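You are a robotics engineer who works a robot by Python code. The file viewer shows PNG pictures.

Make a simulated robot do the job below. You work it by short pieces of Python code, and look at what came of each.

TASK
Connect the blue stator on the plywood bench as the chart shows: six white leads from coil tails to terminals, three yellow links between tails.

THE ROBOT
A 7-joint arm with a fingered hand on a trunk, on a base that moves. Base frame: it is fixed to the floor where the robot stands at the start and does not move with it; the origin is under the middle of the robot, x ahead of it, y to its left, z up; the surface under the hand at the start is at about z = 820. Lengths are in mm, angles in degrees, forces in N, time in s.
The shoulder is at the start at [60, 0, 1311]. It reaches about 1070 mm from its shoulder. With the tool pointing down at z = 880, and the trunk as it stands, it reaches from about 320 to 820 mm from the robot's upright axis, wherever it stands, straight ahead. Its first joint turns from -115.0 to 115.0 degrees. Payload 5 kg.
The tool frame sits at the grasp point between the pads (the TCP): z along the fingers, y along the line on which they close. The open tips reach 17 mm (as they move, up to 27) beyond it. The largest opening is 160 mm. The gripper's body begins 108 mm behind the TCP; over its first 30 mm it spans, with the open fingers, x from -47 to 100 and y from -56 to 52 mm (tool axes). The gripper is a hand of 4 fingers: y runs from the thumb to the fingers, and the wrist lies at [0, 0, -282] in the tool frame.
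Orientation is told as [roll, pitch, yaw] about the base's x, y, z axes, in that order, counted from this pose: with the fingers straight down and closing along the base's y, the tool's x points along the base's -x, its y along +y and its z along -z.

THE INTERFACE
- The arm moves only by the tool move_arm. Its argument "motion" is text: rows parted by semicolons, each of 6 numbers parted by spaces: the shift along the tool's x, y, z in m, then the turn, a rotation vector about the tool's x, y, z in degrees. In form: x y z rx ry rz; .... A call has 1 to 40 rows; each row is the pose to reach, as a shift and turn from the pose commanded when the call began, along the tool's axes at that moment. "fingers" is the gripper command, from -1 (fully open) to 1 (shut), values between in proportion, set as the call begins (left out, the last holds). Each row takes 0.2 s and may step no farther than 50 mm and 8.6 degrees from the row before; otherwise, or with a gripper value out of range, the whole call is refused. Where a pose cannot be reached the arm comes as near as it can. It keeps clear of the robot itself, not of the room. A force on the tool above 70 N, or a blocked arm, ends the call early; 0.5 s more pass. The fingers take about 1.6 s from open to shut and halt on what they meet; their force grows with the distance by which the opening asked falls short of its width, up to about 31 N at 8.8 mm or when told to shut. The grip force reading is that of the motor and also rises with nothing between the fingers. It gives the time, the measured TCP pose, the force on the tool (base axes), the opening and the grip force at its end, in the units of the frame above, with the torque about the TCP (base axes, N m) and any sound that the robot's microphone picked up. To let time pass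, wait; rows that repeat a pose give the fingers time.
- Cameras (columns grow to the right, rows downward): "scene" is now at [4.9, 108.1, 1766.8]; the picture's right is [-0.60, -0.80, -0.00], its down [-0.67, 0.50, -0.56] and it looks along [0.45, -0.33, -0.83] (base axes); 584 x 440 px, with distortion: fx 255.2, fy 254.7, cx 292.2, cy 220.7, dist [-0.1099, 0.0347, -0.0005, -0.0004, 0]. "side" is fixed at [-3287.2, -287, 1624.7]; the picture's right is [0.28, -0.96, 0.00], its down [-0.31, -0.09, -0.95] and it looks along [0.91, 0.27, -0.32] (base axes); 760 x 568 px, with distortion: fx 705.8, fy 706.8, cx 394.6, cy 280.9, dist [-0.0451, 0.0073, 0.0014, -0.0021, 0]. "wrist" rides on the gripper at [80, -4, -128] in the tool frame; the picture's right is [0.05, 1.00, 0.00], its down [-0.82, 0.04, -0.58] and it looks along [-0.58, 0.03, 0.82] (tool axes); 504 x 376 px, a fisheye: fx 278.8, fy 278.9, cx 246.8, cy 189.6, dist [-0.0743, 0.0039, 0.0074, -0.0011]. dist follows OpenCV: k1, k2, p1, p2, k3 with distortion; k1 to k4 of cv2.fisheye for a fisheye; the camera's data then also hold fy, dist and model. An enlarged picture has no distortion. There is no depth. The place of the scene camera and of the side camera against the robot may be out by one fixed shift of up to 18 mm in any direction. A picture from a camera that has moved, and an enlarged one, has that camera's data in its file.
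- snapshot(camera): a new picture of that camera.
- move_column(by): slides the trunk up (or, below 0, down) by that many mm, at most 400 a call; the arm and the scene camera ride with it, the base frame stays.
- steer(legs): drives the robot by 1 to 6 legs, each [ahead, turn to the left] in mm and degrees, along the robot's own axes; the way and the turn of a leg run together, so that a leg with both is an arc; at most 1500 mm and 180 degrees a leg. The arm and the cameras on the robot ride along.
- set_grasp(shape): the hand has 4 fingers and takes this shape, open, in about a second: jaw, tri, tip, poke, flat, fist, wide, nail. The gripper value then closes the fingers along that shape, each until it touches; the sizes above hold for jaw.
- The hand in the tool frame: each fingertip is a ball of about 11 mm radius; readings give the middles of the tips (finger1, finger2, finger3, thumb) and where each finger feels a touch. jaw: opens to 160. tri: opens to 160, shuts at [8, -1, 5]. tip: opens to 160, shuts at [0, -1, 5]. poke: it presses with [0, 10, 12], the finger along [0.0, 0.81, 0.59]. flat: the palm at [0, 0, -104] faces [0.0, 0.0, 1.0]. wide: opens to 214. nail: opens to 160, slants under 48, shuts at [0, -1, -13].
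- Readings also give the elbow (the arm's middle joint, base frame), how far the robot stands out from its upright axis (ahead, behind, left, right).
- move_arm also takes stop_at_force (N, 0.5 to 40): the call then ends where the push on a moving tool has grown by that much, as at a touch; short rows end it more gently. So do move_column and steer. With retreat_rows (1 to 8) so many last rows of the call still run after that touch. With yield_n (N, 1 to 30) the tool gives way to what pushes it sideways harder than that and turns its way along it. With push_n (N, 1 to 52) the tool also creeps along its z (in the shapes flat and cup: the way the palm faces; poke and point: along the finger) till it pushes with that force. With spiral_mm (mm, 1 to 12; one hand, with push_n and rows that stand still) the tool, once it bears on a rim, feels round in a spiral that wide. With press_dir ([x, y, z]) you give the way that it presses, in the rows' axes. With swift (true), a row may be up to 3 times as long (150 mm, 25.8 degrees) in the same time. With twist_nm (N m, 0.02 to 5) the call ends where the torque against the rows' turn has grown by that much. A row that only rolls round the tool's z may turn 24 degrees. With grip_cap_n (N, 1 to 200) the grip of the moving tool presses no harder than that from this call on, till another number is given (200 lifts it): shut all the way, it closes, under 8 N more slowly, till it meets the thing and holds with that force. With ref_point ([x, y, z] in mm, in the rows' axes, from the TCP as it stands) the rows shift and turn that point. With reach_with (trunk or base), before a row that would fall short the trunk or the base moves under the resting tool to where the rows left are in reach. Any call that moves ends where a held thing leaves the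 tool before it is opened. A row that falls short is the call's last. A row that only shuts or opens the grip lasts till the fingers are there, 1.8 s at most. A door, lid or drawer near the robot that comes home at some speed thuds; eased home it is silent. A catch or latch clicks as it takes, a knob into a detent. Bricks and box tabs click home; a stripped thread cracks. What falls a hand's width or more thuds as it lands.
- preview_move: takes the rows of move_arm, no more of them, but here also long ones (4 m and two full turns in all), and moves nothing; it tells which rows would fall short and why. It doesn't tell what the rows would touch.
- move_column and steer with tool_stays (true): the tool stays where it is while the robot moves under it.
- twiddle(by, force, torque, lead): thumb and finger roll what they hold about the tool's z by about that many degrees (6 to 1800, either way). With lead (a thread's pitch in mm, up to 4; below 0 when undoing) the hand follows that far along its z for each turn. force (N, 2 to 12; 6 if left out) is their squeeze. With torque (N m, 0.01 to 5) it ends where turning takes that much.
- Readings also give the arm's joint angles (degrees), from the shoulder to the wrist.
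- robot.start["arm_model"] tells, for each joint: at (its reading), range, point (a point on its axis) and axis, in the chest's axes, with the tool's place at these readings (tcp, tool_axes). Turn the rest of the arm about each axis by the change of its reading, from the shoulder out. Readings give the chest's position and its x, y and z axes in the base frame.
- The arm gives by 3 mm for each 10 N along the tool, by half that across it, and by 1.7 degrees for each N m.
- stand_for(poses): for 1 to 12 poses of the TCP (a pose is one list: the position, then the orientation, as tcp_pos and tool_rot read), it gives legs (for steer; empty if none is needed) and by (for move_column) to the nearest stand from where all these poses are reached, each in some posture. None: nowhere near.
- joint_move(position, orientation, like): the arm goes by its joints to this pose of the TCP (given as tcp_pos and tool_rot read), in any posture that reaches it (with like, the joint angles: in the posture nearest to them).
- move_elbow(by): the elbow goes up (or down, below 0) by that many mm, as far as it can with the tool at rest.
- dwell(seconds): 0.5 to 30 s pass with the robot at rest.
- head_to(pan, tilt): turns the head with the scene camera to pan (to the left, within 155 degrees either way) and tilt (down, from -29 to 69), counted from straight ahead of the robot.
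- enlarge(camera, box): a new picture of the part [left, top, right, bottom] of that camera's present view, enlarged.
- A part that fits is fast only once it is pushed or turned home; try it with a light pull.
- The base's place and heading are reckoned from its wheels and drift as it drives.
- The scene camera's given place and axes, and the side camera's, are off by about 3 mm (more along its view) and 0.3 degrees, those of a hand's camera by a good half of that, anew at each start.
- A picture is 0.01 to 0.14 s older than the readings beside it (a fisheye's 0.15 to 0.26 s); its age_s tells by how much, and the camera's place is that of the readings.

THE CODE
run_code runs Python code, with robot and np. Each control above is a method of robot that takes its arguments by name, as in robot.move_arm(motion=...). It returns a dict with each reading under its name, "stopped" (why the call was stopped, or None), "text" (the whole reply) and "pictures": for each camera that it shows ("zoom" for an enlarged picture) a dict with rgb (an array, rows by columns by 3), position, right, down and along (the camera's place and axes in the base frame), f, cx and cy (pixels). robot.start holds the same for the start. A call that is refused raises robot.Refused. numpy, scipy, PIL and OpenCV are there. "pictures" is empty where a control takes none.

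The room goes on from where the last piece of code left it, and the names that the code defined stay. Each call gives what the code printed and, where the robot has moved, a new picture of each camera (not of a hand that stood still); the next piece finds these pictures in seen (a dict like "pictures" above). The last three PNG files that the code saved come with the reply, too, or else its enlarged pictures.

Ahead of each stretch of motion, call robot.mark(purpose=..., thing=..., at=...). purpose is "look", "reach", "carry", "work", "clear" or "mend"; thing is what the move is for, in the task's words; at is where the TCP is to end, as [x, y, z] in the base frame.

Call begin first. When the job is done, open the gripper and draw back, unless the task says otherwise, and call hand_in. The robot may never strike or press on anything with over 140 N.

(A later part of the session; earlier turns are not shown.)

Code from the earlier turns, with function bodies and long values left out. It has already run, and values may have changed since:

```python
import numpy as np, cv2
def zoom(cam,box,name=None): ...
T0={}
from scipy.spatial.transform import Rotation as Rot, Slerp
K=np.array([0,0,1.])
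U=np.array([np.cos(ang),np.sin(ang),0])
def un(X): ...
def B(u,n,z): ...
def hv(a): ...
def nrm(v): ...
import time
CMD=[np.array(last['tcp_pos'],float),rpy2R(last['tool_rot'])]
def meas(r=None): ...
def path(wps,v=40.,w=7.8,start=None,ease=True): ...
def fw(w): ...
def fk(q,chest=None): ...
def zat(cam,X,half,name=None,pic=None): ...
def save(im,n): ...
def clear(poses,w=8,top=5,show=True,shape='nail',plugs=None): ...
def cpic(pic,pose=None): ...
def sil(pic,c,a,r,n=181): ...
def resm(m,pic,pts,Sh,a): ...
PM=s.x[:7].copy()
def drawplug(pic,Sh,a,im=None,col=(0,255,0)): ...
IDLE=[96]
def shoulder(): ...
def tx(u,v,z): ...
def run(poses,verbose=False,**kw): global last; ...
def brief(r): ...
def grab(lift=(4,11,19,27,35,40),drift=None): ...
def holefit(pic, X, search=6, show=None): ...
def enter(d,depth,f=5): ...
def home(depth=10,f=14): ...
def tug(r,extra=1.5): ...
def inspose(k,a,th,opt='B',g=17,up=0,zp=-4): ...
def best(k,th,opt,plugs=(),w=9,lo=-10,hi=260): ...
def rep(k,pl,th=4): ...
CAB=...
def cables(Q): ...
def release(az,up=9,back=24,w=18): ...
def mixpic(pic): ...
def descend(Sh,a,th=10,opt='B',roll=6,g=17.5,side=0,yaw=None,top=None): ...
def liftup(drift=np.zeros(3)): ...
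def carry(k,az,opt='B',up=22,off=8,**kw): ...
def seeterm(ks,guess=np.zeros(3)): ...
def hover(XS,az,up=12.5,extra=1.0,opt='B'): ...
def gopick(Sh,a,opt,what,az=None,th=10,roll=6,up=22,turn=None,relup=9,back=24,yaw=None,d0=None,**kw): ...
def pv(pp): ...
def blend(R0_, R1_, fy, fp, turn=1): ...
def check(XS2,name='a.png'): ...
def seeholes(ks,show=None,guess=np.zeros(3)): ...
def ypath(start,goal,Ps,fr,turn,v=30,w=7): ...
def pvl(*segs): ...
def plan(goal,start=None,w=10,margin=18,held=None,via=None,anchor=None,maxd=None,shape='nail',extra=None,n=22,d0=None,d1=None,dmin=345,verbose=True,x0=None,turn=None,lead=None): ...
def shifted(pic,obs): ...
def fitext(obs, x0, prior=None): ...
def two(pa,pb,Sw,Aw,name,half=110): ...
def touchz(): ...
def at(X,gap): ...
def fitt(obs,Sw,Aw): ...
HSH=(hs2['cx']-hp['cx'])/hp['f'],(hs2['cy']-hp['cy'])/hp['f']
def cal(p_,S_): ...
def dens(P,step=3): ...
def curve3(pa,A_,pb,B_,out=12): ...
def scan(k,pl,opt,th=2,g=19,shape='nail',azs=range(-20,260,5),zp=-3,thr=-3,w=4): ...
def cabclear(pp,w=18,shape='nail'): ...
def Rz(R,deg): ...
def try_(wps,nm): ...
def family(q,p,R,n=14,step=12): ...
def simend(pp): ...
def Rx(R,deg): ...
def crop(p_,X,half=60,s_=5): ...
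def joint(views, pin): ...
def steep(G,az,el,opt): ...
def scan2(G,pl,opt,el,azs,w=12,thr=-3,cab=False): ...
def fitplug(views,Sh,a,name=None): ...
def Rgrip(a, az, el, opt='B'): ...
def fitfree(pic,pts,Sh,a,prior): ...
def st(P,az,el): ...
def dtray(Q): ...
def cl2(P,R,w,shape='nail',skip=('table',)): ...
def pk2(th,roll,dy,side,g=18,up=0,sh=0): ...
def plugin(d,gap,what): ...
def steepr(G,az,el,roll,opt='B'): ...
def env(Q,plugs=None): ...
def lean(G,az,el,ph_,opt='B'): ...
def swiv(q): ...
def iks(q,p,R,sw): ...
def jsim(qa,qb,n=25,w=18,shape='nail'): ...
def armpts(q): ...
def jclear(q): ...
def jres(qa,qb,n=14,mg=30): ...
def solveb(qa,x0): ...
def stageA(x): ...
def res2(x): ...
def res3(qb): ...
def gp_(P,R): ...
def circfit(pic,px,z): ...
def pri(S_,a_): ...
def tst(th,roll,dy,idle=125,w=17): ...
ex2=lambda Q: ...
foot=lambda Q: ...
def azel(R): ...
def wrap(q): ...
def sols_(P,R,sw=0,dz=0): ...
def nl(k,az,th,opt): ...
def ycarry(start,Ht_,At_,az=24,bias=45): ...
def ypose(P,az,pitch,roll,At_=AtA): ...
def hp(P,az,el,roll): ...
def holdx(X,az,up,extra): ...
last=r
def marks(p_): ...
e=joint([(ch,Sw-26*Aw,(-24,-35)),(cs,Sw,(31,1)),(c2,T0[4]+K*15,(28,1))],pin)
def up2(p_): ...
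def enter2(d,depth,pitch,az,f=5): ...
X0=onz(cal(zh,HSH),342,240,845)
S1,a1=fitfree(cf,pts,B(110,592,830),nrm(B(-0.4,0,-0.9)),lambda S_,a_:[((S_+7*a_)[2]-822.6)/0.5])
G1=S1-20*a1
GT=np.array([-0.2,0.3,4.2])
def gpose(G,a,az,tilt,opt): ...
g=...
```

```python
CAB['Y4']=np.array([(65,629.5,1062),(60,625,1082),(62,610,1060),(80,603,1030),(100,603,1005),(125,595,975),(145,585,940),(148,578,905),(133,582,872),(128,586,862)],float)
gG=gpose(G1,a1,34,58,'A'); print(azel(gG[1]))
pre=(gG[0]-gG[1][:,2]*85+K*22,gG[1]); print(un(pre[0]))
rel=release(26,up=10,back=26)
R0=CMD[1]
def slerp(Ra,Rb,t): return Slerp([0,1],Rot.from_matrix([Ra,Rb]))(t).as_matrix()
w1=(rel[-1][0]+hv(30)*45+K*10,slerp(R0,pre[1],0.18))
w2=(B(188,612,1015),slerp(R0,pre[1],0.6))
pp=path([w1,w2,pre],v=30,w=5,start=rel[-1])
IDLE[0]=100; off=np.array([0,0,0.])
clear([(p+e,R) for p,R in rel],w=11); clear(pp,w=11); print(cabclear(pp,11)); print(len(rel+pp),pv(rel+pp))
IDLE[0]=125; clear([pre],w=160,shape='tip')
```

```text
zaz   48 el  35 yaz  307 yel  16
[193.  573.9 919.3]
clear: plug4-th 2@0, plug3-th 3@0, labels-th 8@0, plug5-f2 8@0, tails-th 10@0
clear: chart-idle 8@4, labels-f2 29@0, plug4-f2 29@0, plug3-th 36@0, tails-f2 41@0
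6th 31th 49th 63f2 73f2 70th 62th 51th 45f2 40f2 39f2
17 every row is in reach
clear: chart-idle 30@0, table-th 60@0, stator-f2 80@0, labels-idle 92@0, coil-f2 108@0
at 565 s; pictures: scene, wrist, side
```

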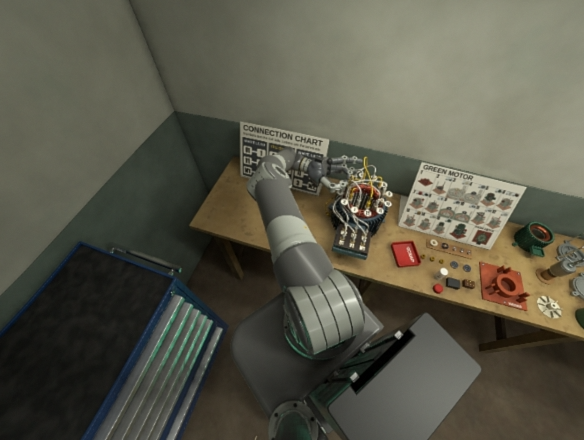

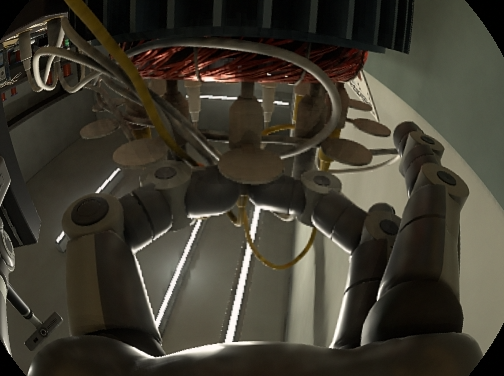

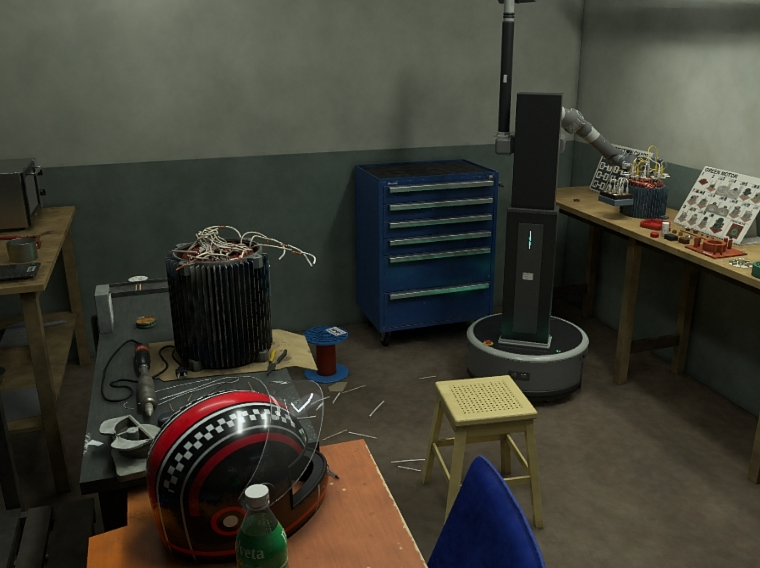

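```python
w1=(rel[-1][0]+hv(42)*42+K*10,slerp(R0,pre[1],0.12))
w2=(B(182,592,1015),slerp(R0,pre[1],0.6))
pp=path([w1,w2,pre],v=30,w=5,start=rel[-1]); IDLE[0]=100
c_=clear(pp,w=11); print(cabclear(pp,11))
assert c_>15
robot.mark(purpose='clear',thing='yellow link plug in tail 4',at=[float(x) for x in rel[-1][0]])
r=run(rel+pp[:2],fingers=fw(12)); time.sleep(0.3)
zh=zat('scene',B(90,600,980),55,'a.png'); zs=zat('side',T0[4]+K*10,25,'b.png')
```

```text
clear: chart-idle 26@4, labels-idle 27@0, plug4-f2 29@0, plug3-th 36@0, tails-f2 40@0
6th 33th 47f2 56f2 65f2 68f2 62f2 54f2 44f2 40f2 39f2
t 567.4 un [ 126.   625.9 1066.4] err [ 1.7  0.  -0.4] rot [-103.3  -28.7 -121.3] F [-0.1, 1.1, -0.1] w 12.7 g 0.1 elbow [ 292.  328. 1269.] q [ 11.  95. -45.  39. -69. 132. -13.]
at 567 s; pictures: scene, wrist, side, a.png, b.png
```

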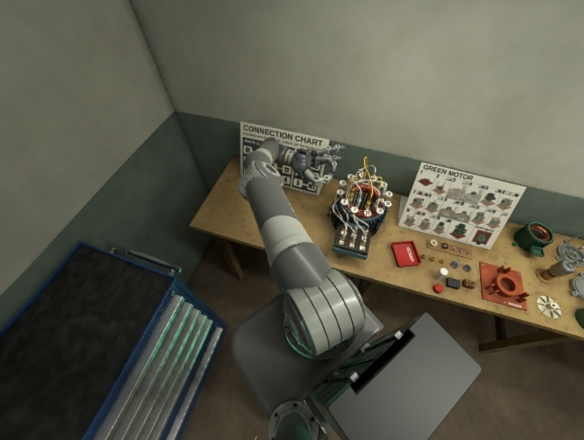

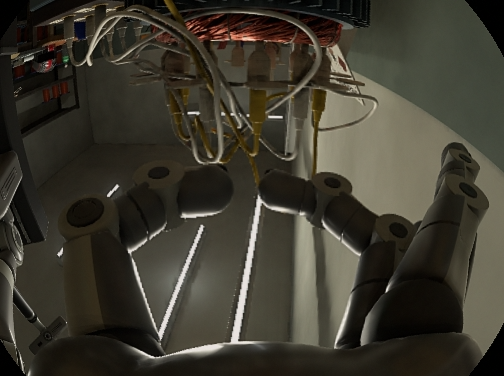

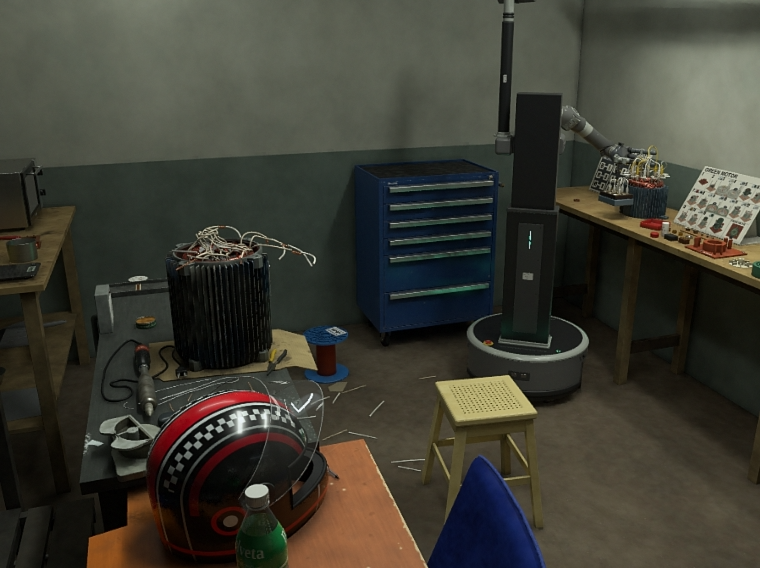

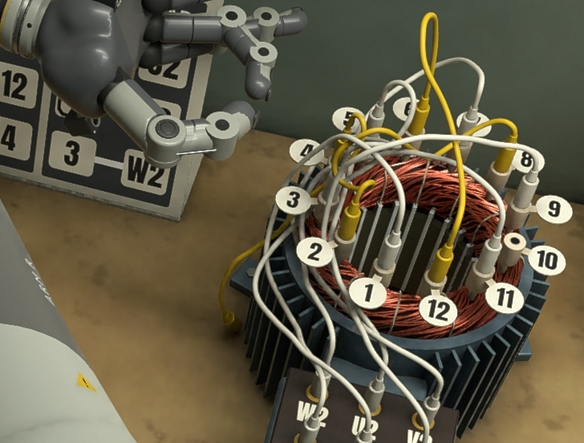

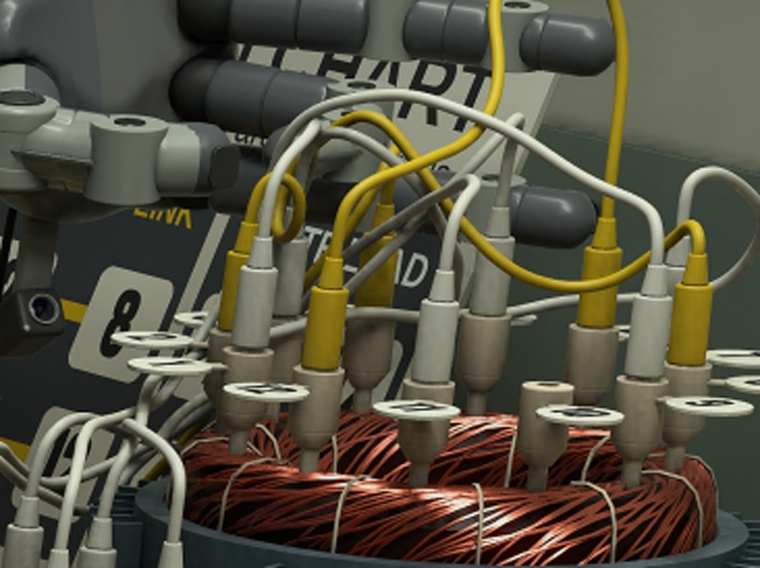

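```python
print(last['tool_rot']); a_,Ra,_,_=fk(np.array(last['joint angles'])); print(un(a_),np.degrees(Rot.from_matrix(Ra@CMD[1].T).as_rotvec()))
zw=zoom('wrist',[120,0,320,180]); c2=up2(zw); save(np.clip(c2['rgb'].astype(float)*1.6,0,255).astype(np.uint8),'a.png')
zh2=zat('scene',B(90,600,1010),24); save(cv2.resize(np.clip(zh2['rgb'].astype(float)*1.2,0,255).astype(np.uint8),None,fx=2,fy=2,interpolation=cv2.INTER_CUBIC),'b.png')
```

```text
[23.7, -85.5, -175.7]
[ 127.6  625.8 1066.9] [-0.2  0.2  0.3]
at 567 s; pictures: a.png, b.png
```

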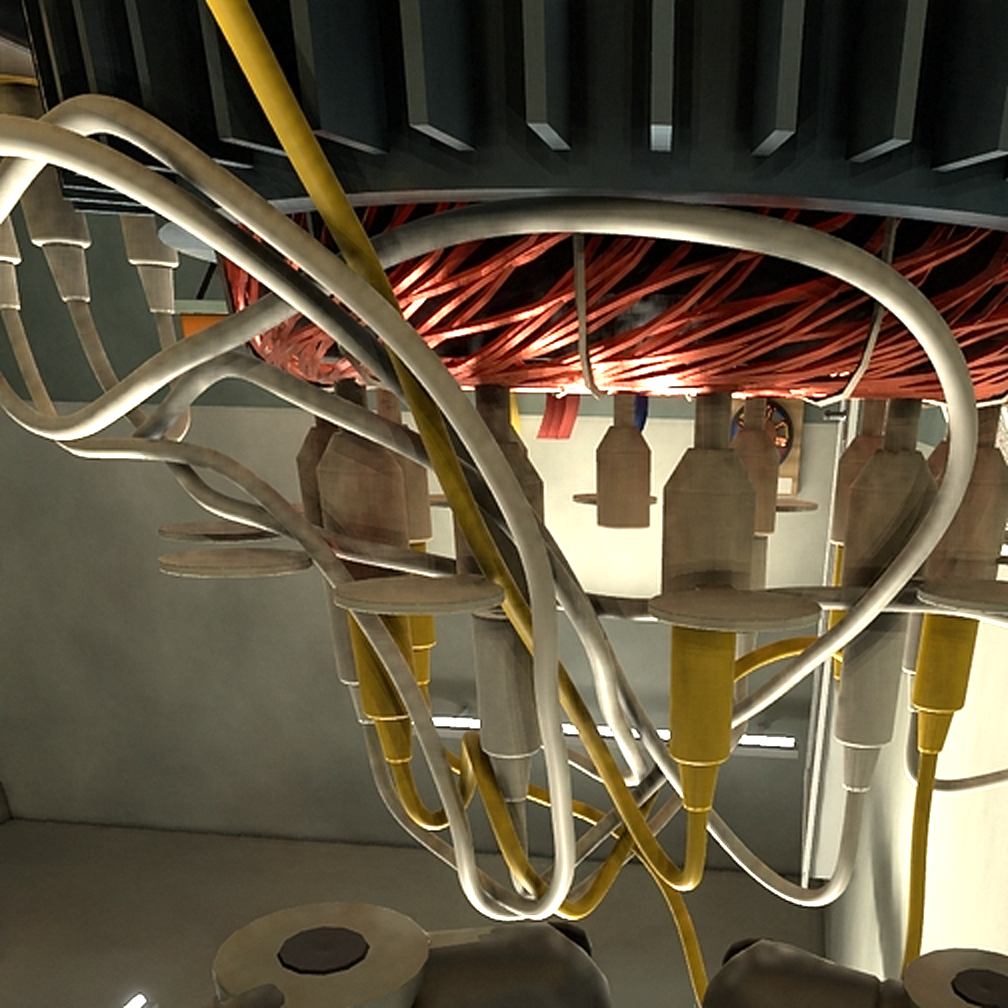

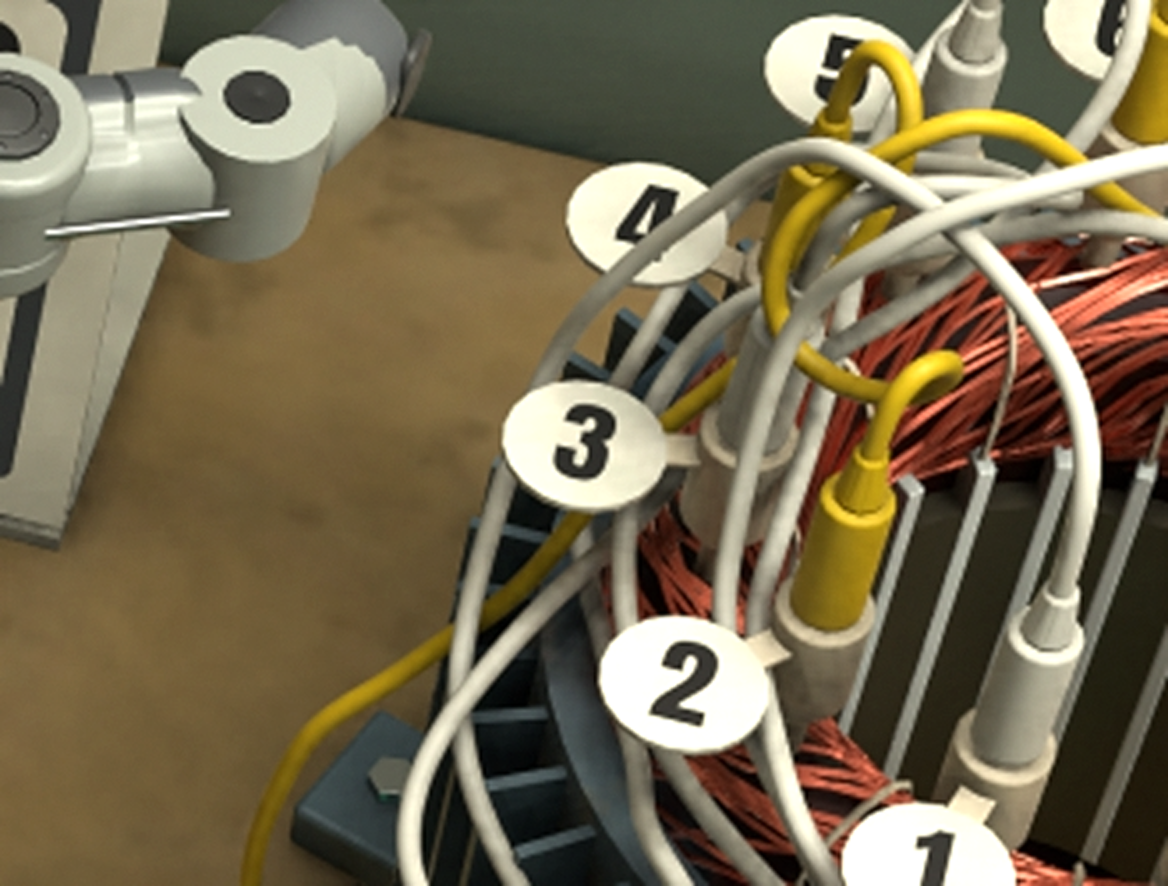

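```python
zf=zat('scene',X0,14); cf=crop(cal(zf,HSH),X0,90,5); cf['rgb']=np.clip(cf['rgb'].astype(float)*2.0,0,255).astype(np.uint8); save(np.hstack([cf['rgb'],drawplug(cf,S1,a1)]),'a.png')
```

```text
at 567 s; pictures: a.png
```

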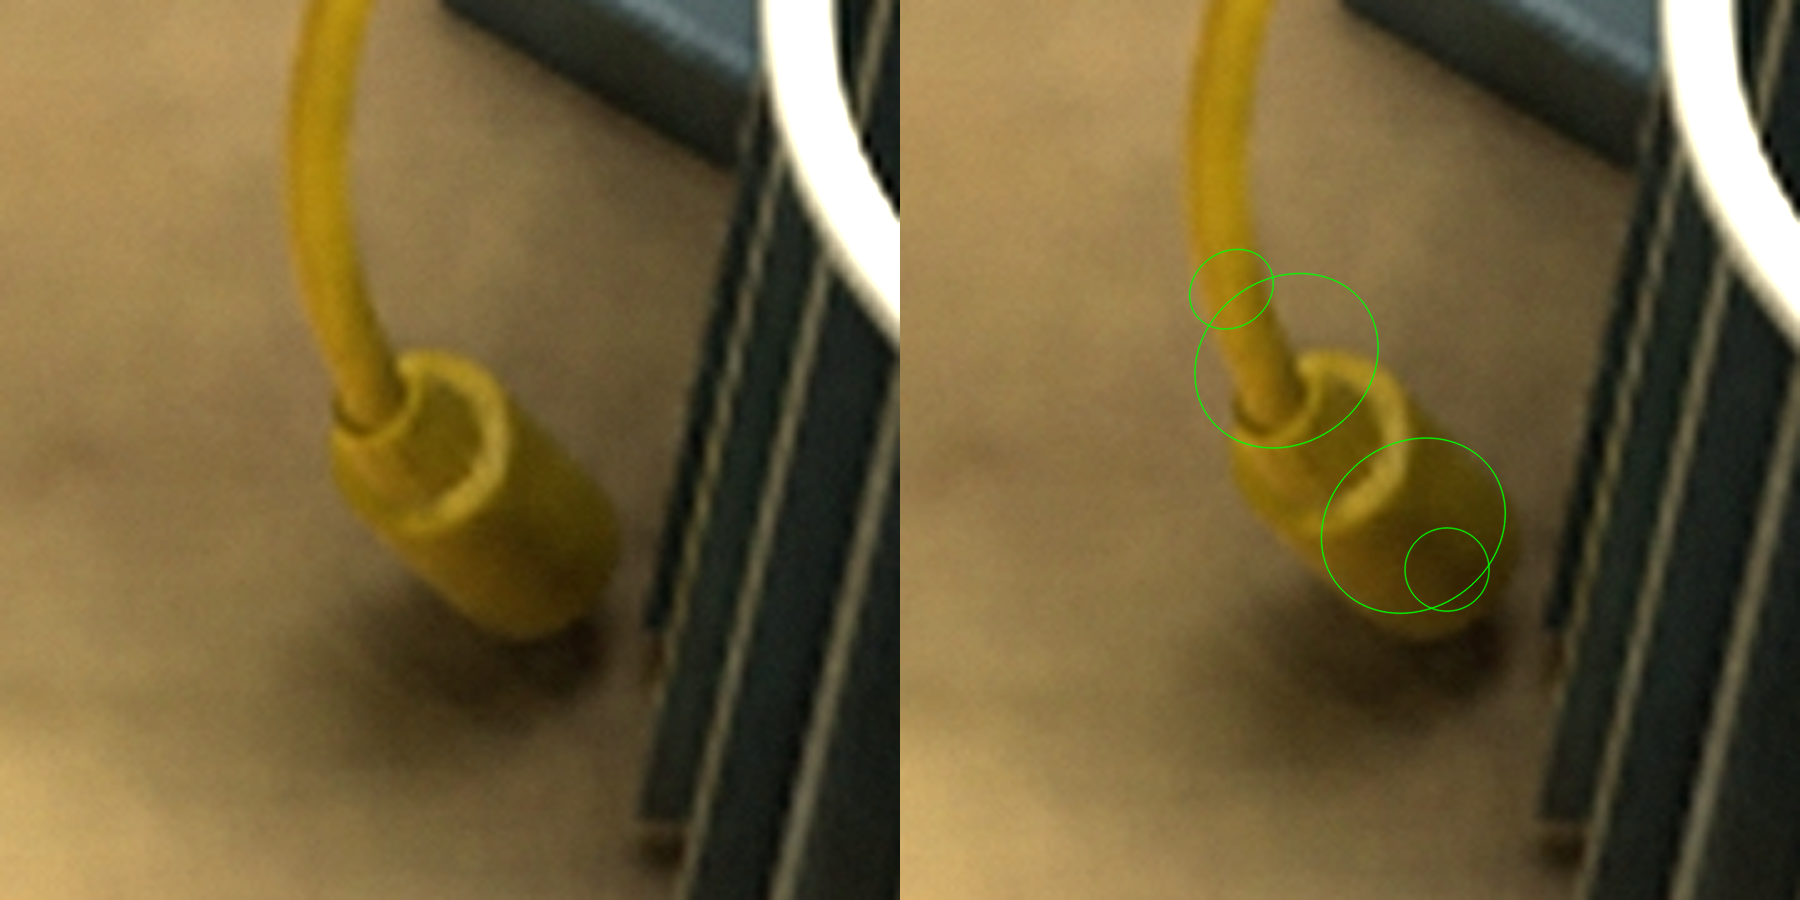

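```python
pts={'rear':[(331,460),(360,515),(420,538),(480,508),(510,435),(490,376),(435,350)],'front':[(470,622),(525,641),(585,610),(618,548),(605,500)],'cone':[(332,410),(360,440),(405,432),(420,395)]}
S1,a1=fitfree(cf,pts,S1,a1,lambda S_,a_:[((S_+7*a_)[2]-822.6)/0.5])
save(drawplug(cf,S1,a1),'a.png')
def info(S1,a1):
    G1=S1-20*a1; print(un(G1),'r %.1f'%np.hypot(*(un(G1)[:2]-[-4.6,611.5])),'lean %.0f to az %.0f'%(np.degrees(np.arccos(-a1[2])),np.degrees(np.arctan2(-a1[1],-a1[0])))); return G1
G1=info(S1,a1)
IDLE[0]=103
for tilt in (55,60,65):
    for az in (25,30,35,40,45,50):
        g=gpose(G1,a1,az,tilt,'A'); print(tilt,az,azel(g[1]),end=' '); clear([g],w=22,shape='tip',top=4)
```

```text
shoulder [113.3 594.5 828.6] axis [-26.2  40.7 -87.5] rms 1.5
[118.6 586.4 846.1] r 125.7 lean 29 to az 92
55 25 zaz   50 el  38 yaz  298 yel  27 clear: stator-idle -12@0, table-th 3@0, chart-idle 43@0, coil-idle 43@0
55 30 zaz   53 el  36 yaz  303 yel  25 clear: stator-idle -3@0, table-th 4@0, chart-idle 35@0, coil-idle 51@0
55 35 zaz   56 el  35 yaz  309 yel  24 clear: stator-f2 1@0, table-th 4@0, chart-idle 26@0, coil-idle 59@0
55 40 zaz   59 el  33 yaz  314 yel  23 clear: stator-f2 3@0, table-th 5@0, chart-idle 19@0, coil-idle 66@0
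55 45 zaz   63 el  32 yaz  319 yel  21 clear: stator-th 4@0, table-th 5@0, chart-idle 15@0, coil-idle 73@0
55 50 zaz   66 el  31 yaz  324 yel  19 clear: stator-th 2@0, table-th 6@0, chart-idle 15@0, board-th 71@0
60 25 zaz   54 el  42 yaz  298 yel  27 clear: stator-idle -14@0, table-th 3@0, coil-idle 41@0, chart-idle 44@0
60 30 zaz   57 el  40 yaz  303 yel  25 clear: stator-idle -5@0, table-th 4@0, chart-idle 35@0, coil-idle 49@0
60 35 zaz   60 el  39 yaz  309 yel  24 clear: stator-f2 1@0, table-th 4@0, chart-idle 27@0, coil-idle 57@0
60 40 zaz   62 el  38 yaz  314 yel  23 clear: stator-f2 3@0, table-th 5@0, chart-idle 20@0, coil-idle 63@0
60 45 zaz   65 el  36 yaz  319 yel  21 clear: stator-th 4@0, table-th 5@0, chart-idle 16@0, coil-idle 70@0
60 50 zaz   68 el  35 yaz  324 yel  19 clear: stator-th 2@0, table-th 6@0, chart-idle 17@0, board-th 68@0
65 25 zaz   58 el  46 yaz  298 yel  27 clear: stator-idle -15@0, table-th 3@0, coil-idle 38@0, chart-idle 45@0
65 30 zaz   61 el  44 yaz  303 yel  25 clear: stator-idle -6@0, table-th 4@0, chart-idle 36@0, coil-idle 45@0
65 35 zaz   63 el  43 yaz  309 yel  24 clear: stator-f2 1@0, table-th 4@0, chart-idle 27@0, coil-idle 53@0
65 40 zaz   66 el  42 yaz  314 yel  23 clear: stator-f2 3@0, table-th 5@0, chart-idle 21@0, coil-idle 60@0
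65 45 zaz   68 el  41 yaz  319 yel  21 clear: stator-th 4@0, table-th 5@0, chart-idle 18@0, coil-idle 67@0
65 50 zaz   71 el  40 yaz  324 yel  19 clear: stator-th 2@0, table-th 6@0, chart-idle 19@0, board-th 64@0
at 567 s; pictures: a.png
```

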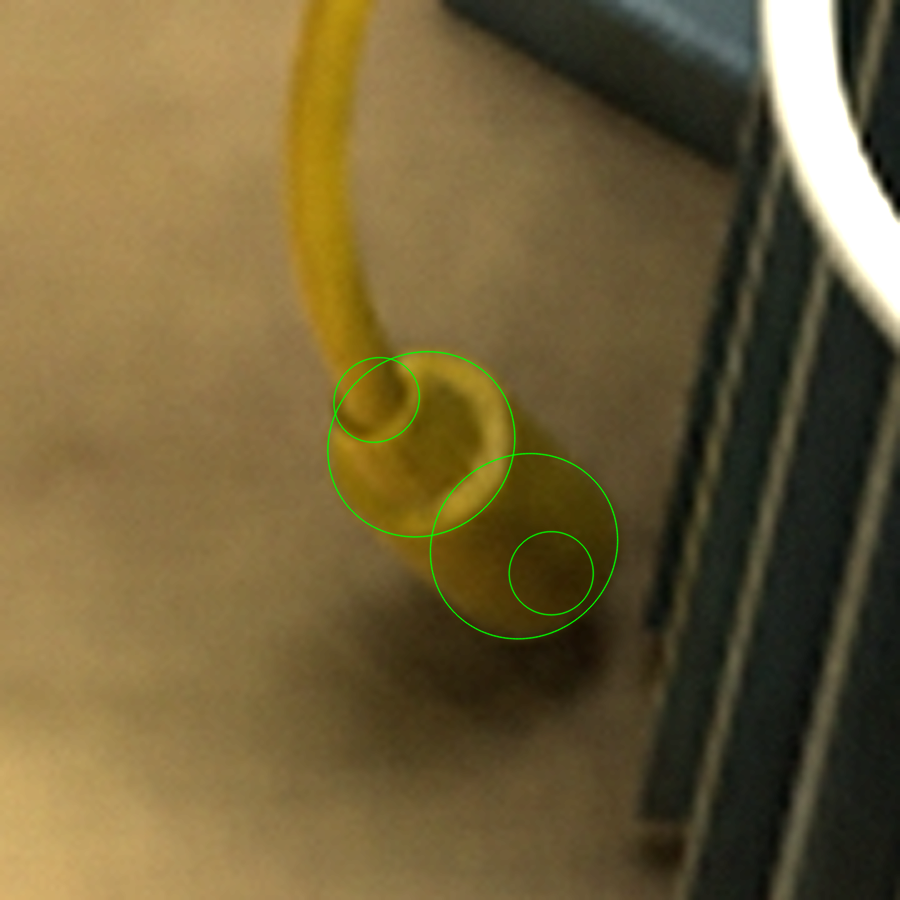

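```python
def unroll(g,G,deg):
    R=g[1]@Rot.from_rotvec([0,0,np.radians(deg)]).as_matrix(); return (G-R@GT,R)
gG=gpose(G1,a1,42,58,'A')
for dg in (-5,5): print(dg,azel(unroll(gG,G1,dg)[1]))
gG=min([unroll(gG,G1,dg) for dg in (-5,5)],key=lambda g:abs(g[1][2,1]))
pre=(gG[0]-gG[1][:,2]*80+K*16+U*6,gG[1]); print(un(pre[0]))
w2=(B(180,585,1010),slerp(CMD[1],pre[1],0.55))
pp=path([w2,pre],v=30,w=5.5); IDLE[0]=100
c1=clear(pp,w=12); print(cabclear(pp,12)); print(len(pp),pv(pp))
IDLE[0]=125; c2_=clear([pre],w=160,shape='tip')
```

```text
-5 zaz   62 el  35 yaz  319 yel  18
5 zaz   62 el  35 yaz  312 yel  26
[185.7 554.7 910.6]
clear: chart-idle 28@2, labels-f2 46@0, plug4-f2 61@0, plug3-th 67@0, tails-f2 69@0
39f2 48f2 58f2 67th 63f2 56f2 47f2 38f2 36f2 36f2
10 every row is in reach
clear: table-th 48@0, chart-idle 58@0, stator-f2 87@0, board-th 88@0, labels-idle 99@0
at 567 s; pictures: scene, wrist, side
```

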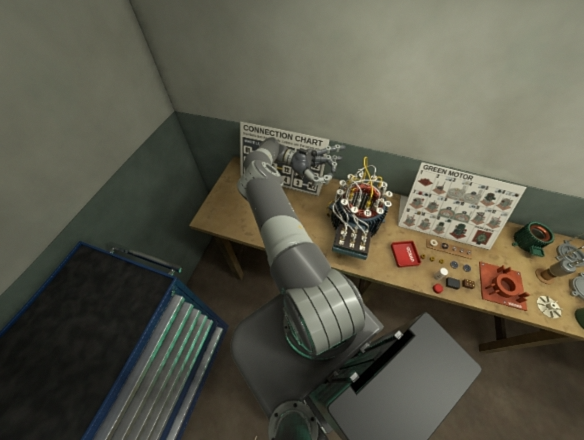

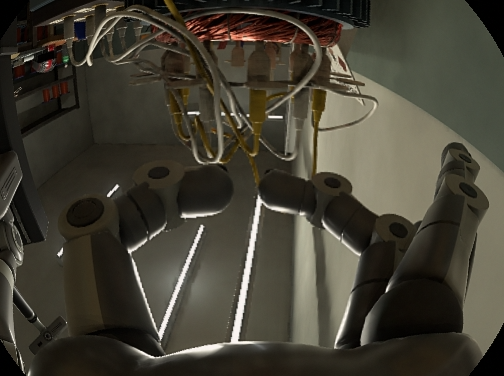

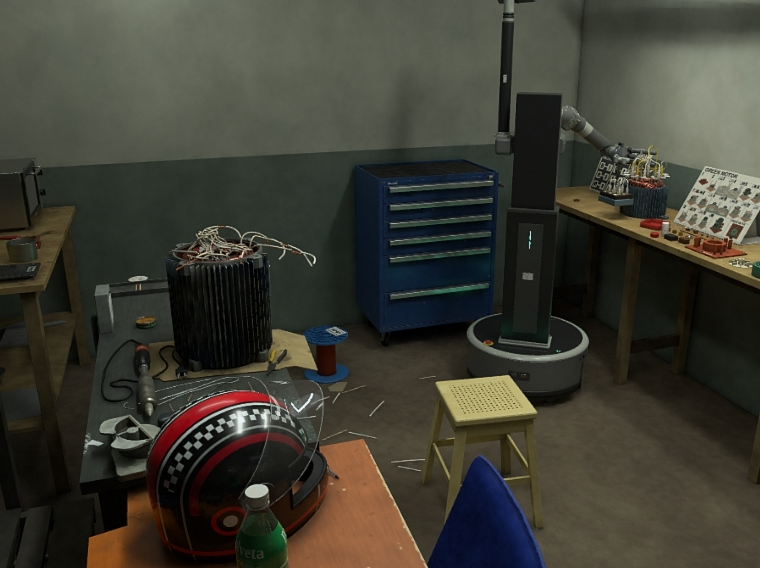

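```python
robot.mark(purpose='reach',thing='free plug of the last yellow link',at=[float(x) for x in gG[0]])
r=run(pp); r=robot.set_grasp(shape='tip'); last=r; brief(r); time.sleep(0.3)
zf=zat('scene',X0,14); cf=crop(cal(zf,HSH),X0,90,5); cf['rgb']=np.clip(cf['rgb'].astype(float)*2.0,0,255).astype(np.uint8); save(np.hstack([cf['rgb'],drawplug(cf,S1,a1)]),'a.png')
zw=zat('wrist',S1-13*a1,42); cw=cpic(zw); cw['rgb']=np.clip(cw['rgb'].astype(float)*1.8,0,255).astype(np.uint8); save(np.hstack([cw['rgb'],drawplug(cw,S1,a1)]),'b.png')
```

```text
t 570.0 un [186.6 554.5 908.9] err [ 0.8 -0.1 -1.7] rot [   3.1  -31.7 -158.8] F [-0.5, 0.1, 0.0] w 12.7 g 0.1 elbow [ 371.  244. 1406.] q [ -5.  74. -25.  92. -52.  53.  63.] 
t 570.9 un [186.6 554.5 908.9] err [ 0.8 -0.1 -1.7] rot [   3.1  -31.7 -158.9] F [0.9, 0.5, -0.5] w 158.9 g 0.1 elbow [ 371.  244. 1406.] q [ -5.  74. -25.  92. -52.  53.  62.]
at 571 s; pictures: scene, wrist, side, a.png, b.png
```

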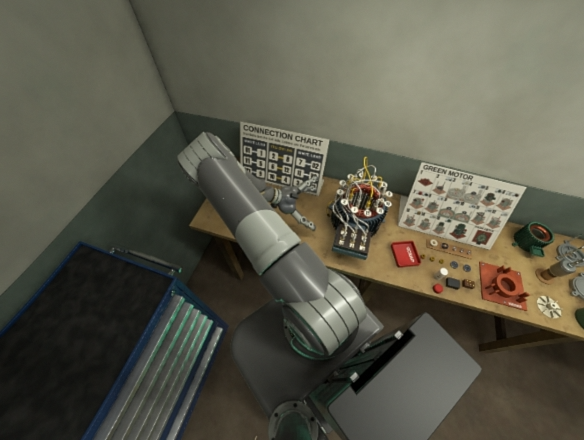

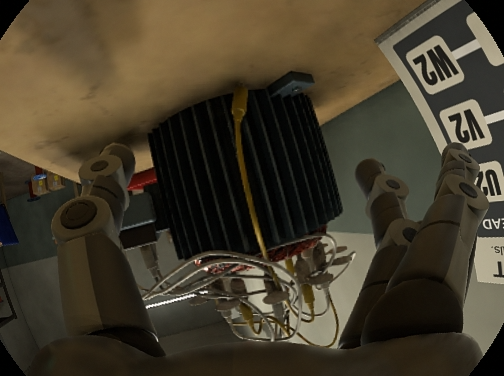

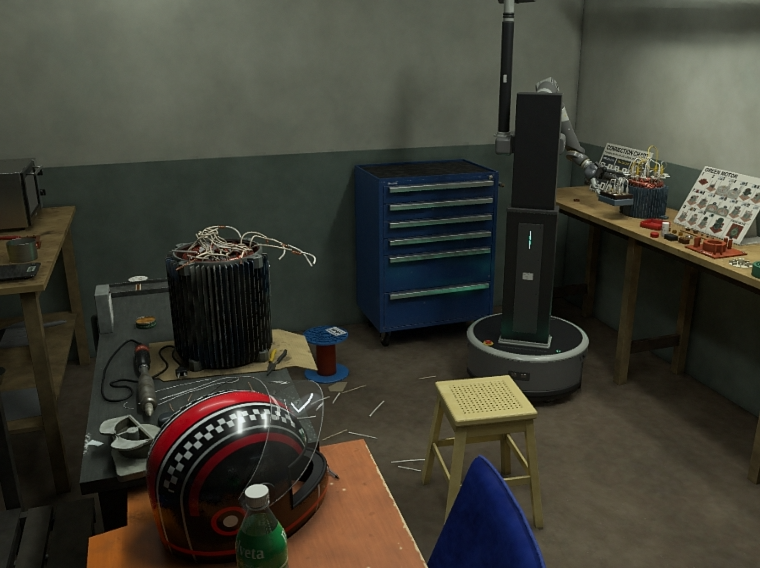

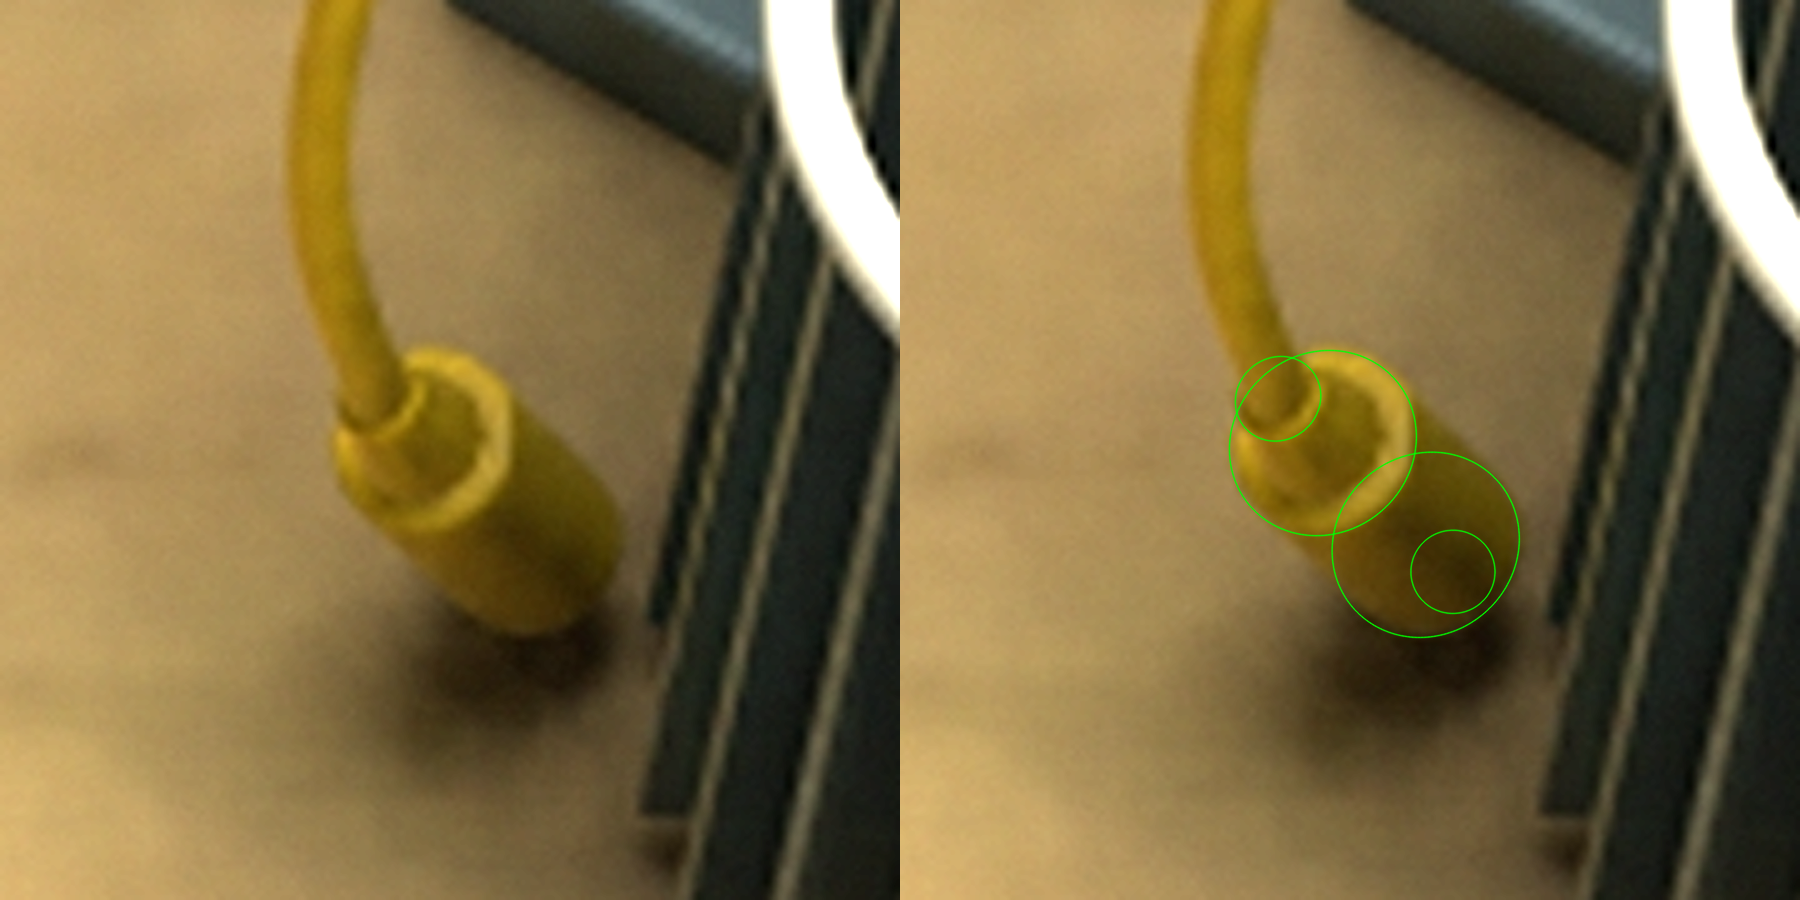

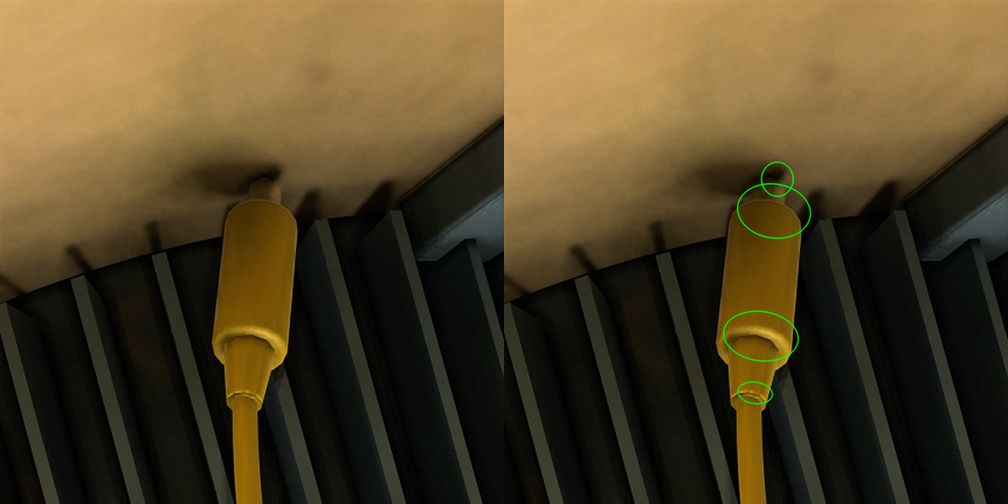

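```python
import types
used=set()
def names(co):
    s=set(co.co_names)
    for c in co.co_consts:
        if isinstance(c,types.CodeType): s|=names(c)
    return s
for n_,f_ in list(globals().items()):
    if isinstance(f_,types.FunctionType) and f_.__globals__ is globals():
        for x in names(f_.__code__):
            if x in ('R0','X0','S1','a1','G1','GT','e','e2','c2','pre','w1','w2','slerp','info','up2','marks','gpose','d','g','C_','r_','nm','W','Q','c0','m0','dc','off','c1','c_','p','R','k','im','cw','cf','cs','ch','unroll','holdx','enter2','names','used'): used.add((n_,x))
print(sorted(used))
```

```text
[('R2rpy', 'R0'), ('armpts', 'r_'), ('at', 'R'), ('check', 'r_'), ('circfit', 'r_'), ('curve3', 'r_'), ('dens', 'r_'), ('descend', 'GT'), ('fitext', 'r_'), ('gpose', 'GT'), ('iks', 'r_'), ('names', 'names'), ('pickpose', 'GT'), ('pk', 'GT'), ('pk2', 'GT'), ('plan', 'r_'), ('res2', 'r_'), ('res3', 'r_'), ('rpy2R', 'R0'), ('solveb', 'r_'), ('unroll', 'GT')]
at 571 s; pictures: none, as the robot has not moved
```

```python
R0=np.diag([-1.,1,-1]); brief(last)
cw2=up2(cw); save(cw2['rgb'],'a.png')
```

```text
t 570.9 un [186.6 554.5 908.9] err [ 0.8 -0.1 -1.7] rot [ 0.1  0.3 -0.1] F [0.9, 0.5, -0.5] w 158.9 g 0.1 elbow [ 371.  244. 1406.] q [ -5.  74. -25.  92. -52.  53.  62.] 
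at 571 s; pictures: a.png
```

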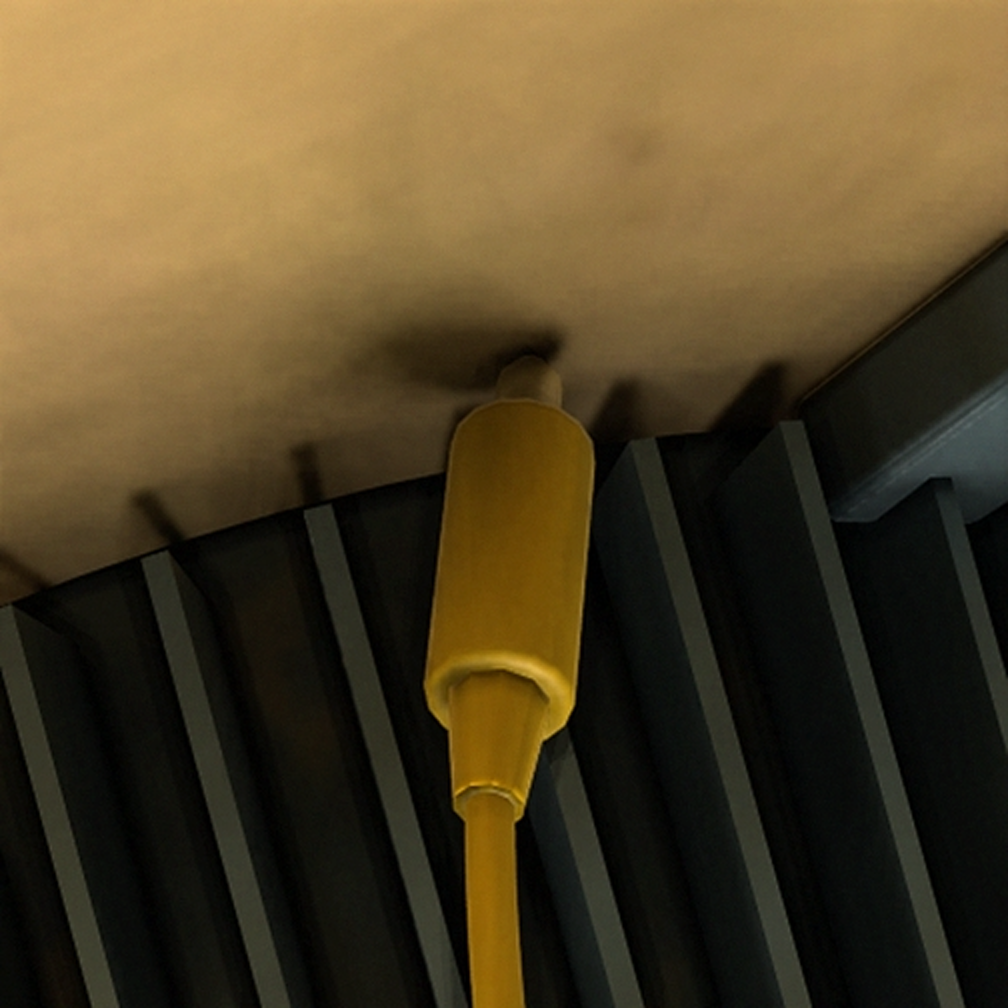

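```python
ptsW={'front':[(449,450),(470,410),(520,398),(570,414),(595,460)],'rear':[(425,690),(447,727),(545,738),(575,705),(500,651)],'cone':[(454,803),(490,782),(527,805)],'tip':[(498,385),(530,355),(561,385)]}
ptsH={'rear':[(333,455),(362,510),(420,533),(482,504),(513,432),(492,373),(435,347)],'front':[(472,618),(528,637),(588,607),(621,545),(608,497)],'cone':[(335,407),(363,437),(408,429),(423,392)]}
errA=meas(last)[0]-CMD[0]; cwA=up2(cpic(zw,(meas(last)[0],CMD[1]))); cwA['rgb']=cw2['rgb']; obsA=(cwA,ptsW)
S2,a2=fitfree(cwA,ptsW,S1,a1,lambda S_,a_:list(np.array(resm(PM,cf,ptsH,S_,a_))/8))
print('head only'); Sh_,ah_=fitfree(cf,ptsH,S1,a1,lambda S_,a_:[((S_+7*a_)[2]-822.6)/0.5])
print('wrist only'); Sx,ax_=fitfree(cwA,ptsW,S1,a1,lambda S_,a_:[])
G2=info(S2,a2); print(un(S2+7*a2))
save(np.hstack([drawplug(cwA,S2,a2)[54:954,54:954],drawplug(cf,S2,a2)]),'a.png')
```

```text
shoulder [112.3 593.  828.5] axis [-28.9  39.7 -87.1] rms 1.7
head only
shoulder [113.3 594.7 828.6] axis [-26.2  40.7 -87.5] rms 1.5
wrist only
shoulder [111.2 593.4 827.9] axis [-28.5  39.8 -87.2] rms 1.3
[118.1 585.  845.9] r 125.5 lean 29 to az 89
[110.3 595.8 822.4]
at 571 s; pictures: a.png
```

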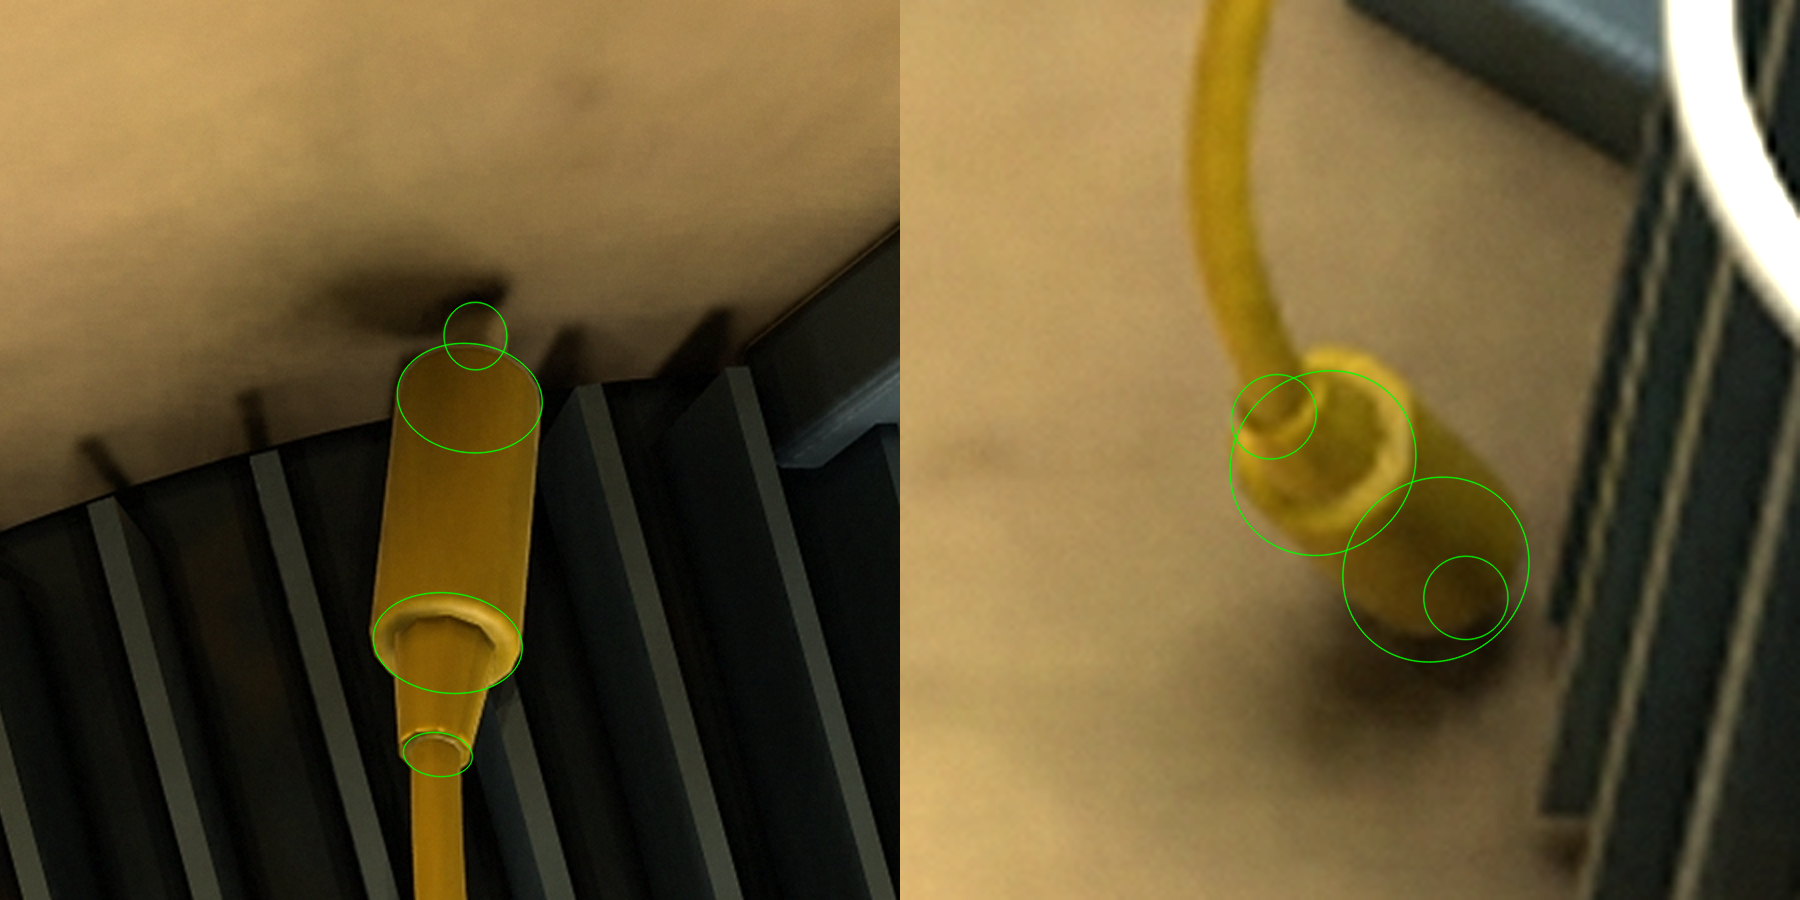

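```python
gG=unroll(gpose(G2,a2,42,58,'A'),G2,-3); print(azel(gG[1]),gG[1].T@a2)
IDLE[0]=102; clear([gG],w=22,shape='tip')
back=nrm(-gG[1][:,2]+hv(50)*0.7)
near=(gG[0]+back*20,gG[1])
pp=path([near],v=11,w=3); print(len(pp)); IDLE[0]=125; clear(pp[:3],w=140,shape='tip'); IDLE[0]=115; clear(pp[3:6],w=90,shape='tip'); IDLE[0]=105; clear(pp[6:],w=40,shape='tip')
r=run(pp,fingers=fw(27)); time.sleep(0.5); print(r['fingertips'])
zf=zat('scene',X0,14); cf=crop(cal(zf,HSH),X0+U*8,140,3.5); cf['rgb']=np.clip(cf['rgb'].astype(float)*2.0,0,255).astype(np.uint8)
def tips(pic,im,pose):
    for t in (last['fingertips'][1],last['fingertips'][3]):
        c=pose[0]+pose[1]@np.array(t); q=sil(pic,c,c-pic['position'],11); cv2.polylines(im,[np.round(q*16).astype(np.int32)],False,(255,0,255),1,cv2.LINE_AA,4)
    return im
PM_=(meas(last)[0],CMD[1])
save(np.hstack([cf['rgb'],tips(cf,drawplug(cf,S2,a2),PM_)]),'a.png')
zw=zat('wrist',S2-13*a2,48); cwB=cpic(zw,PM_); cwB['rgb']=np.clip(cwB['rgb'].astype(float)*1.8,0,255).astype(np.uint8); cwB=up2(cwB); save(np.hstack([cwB['rgb'],drawplug(cwB,S2,a2)]),'b.png')
```

```text
zaz   61 el  34 yaz  318 yel  19 [0.5 0.  0.8]
clear: stator-f2 4@0, table-th 6@0, chart-idle 14@0, coil-idle 73@0, board-th 74@0
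9
clear: table-th 32@2, chart-idle 45@2, stator-f2 69@2, board-th 79@2, labels-idle 94@2
clear: table-th 18@2, chart-idle 30@2, stator-f2 43@2, board-th 76@2, coil-idle 87@2
clear: table-th 10@2, chart-idle 19@2, stator-f2 23@2, board-th 81@2, coil-idle 81@2
t 573.2 un [136.7 578.  853.9] err [-2.1  1.5 -1. ] rot [-0.3  0.3  0.3] F [1.0, 0.3, -0.2] w 33.2 g 5.7 elbow [ 357.  268. 1348.] q [ -1.  82. -27.  87. -52.  49.  66.] 
[[30.3, 124.1, -14.7], [-1.0, 25.3, 5.9], [-30.0, 125.1, -14.7], [-0.1, -33.6, 4.9]]
at 573 s; pictures: scene, wrist, side, a.png
```

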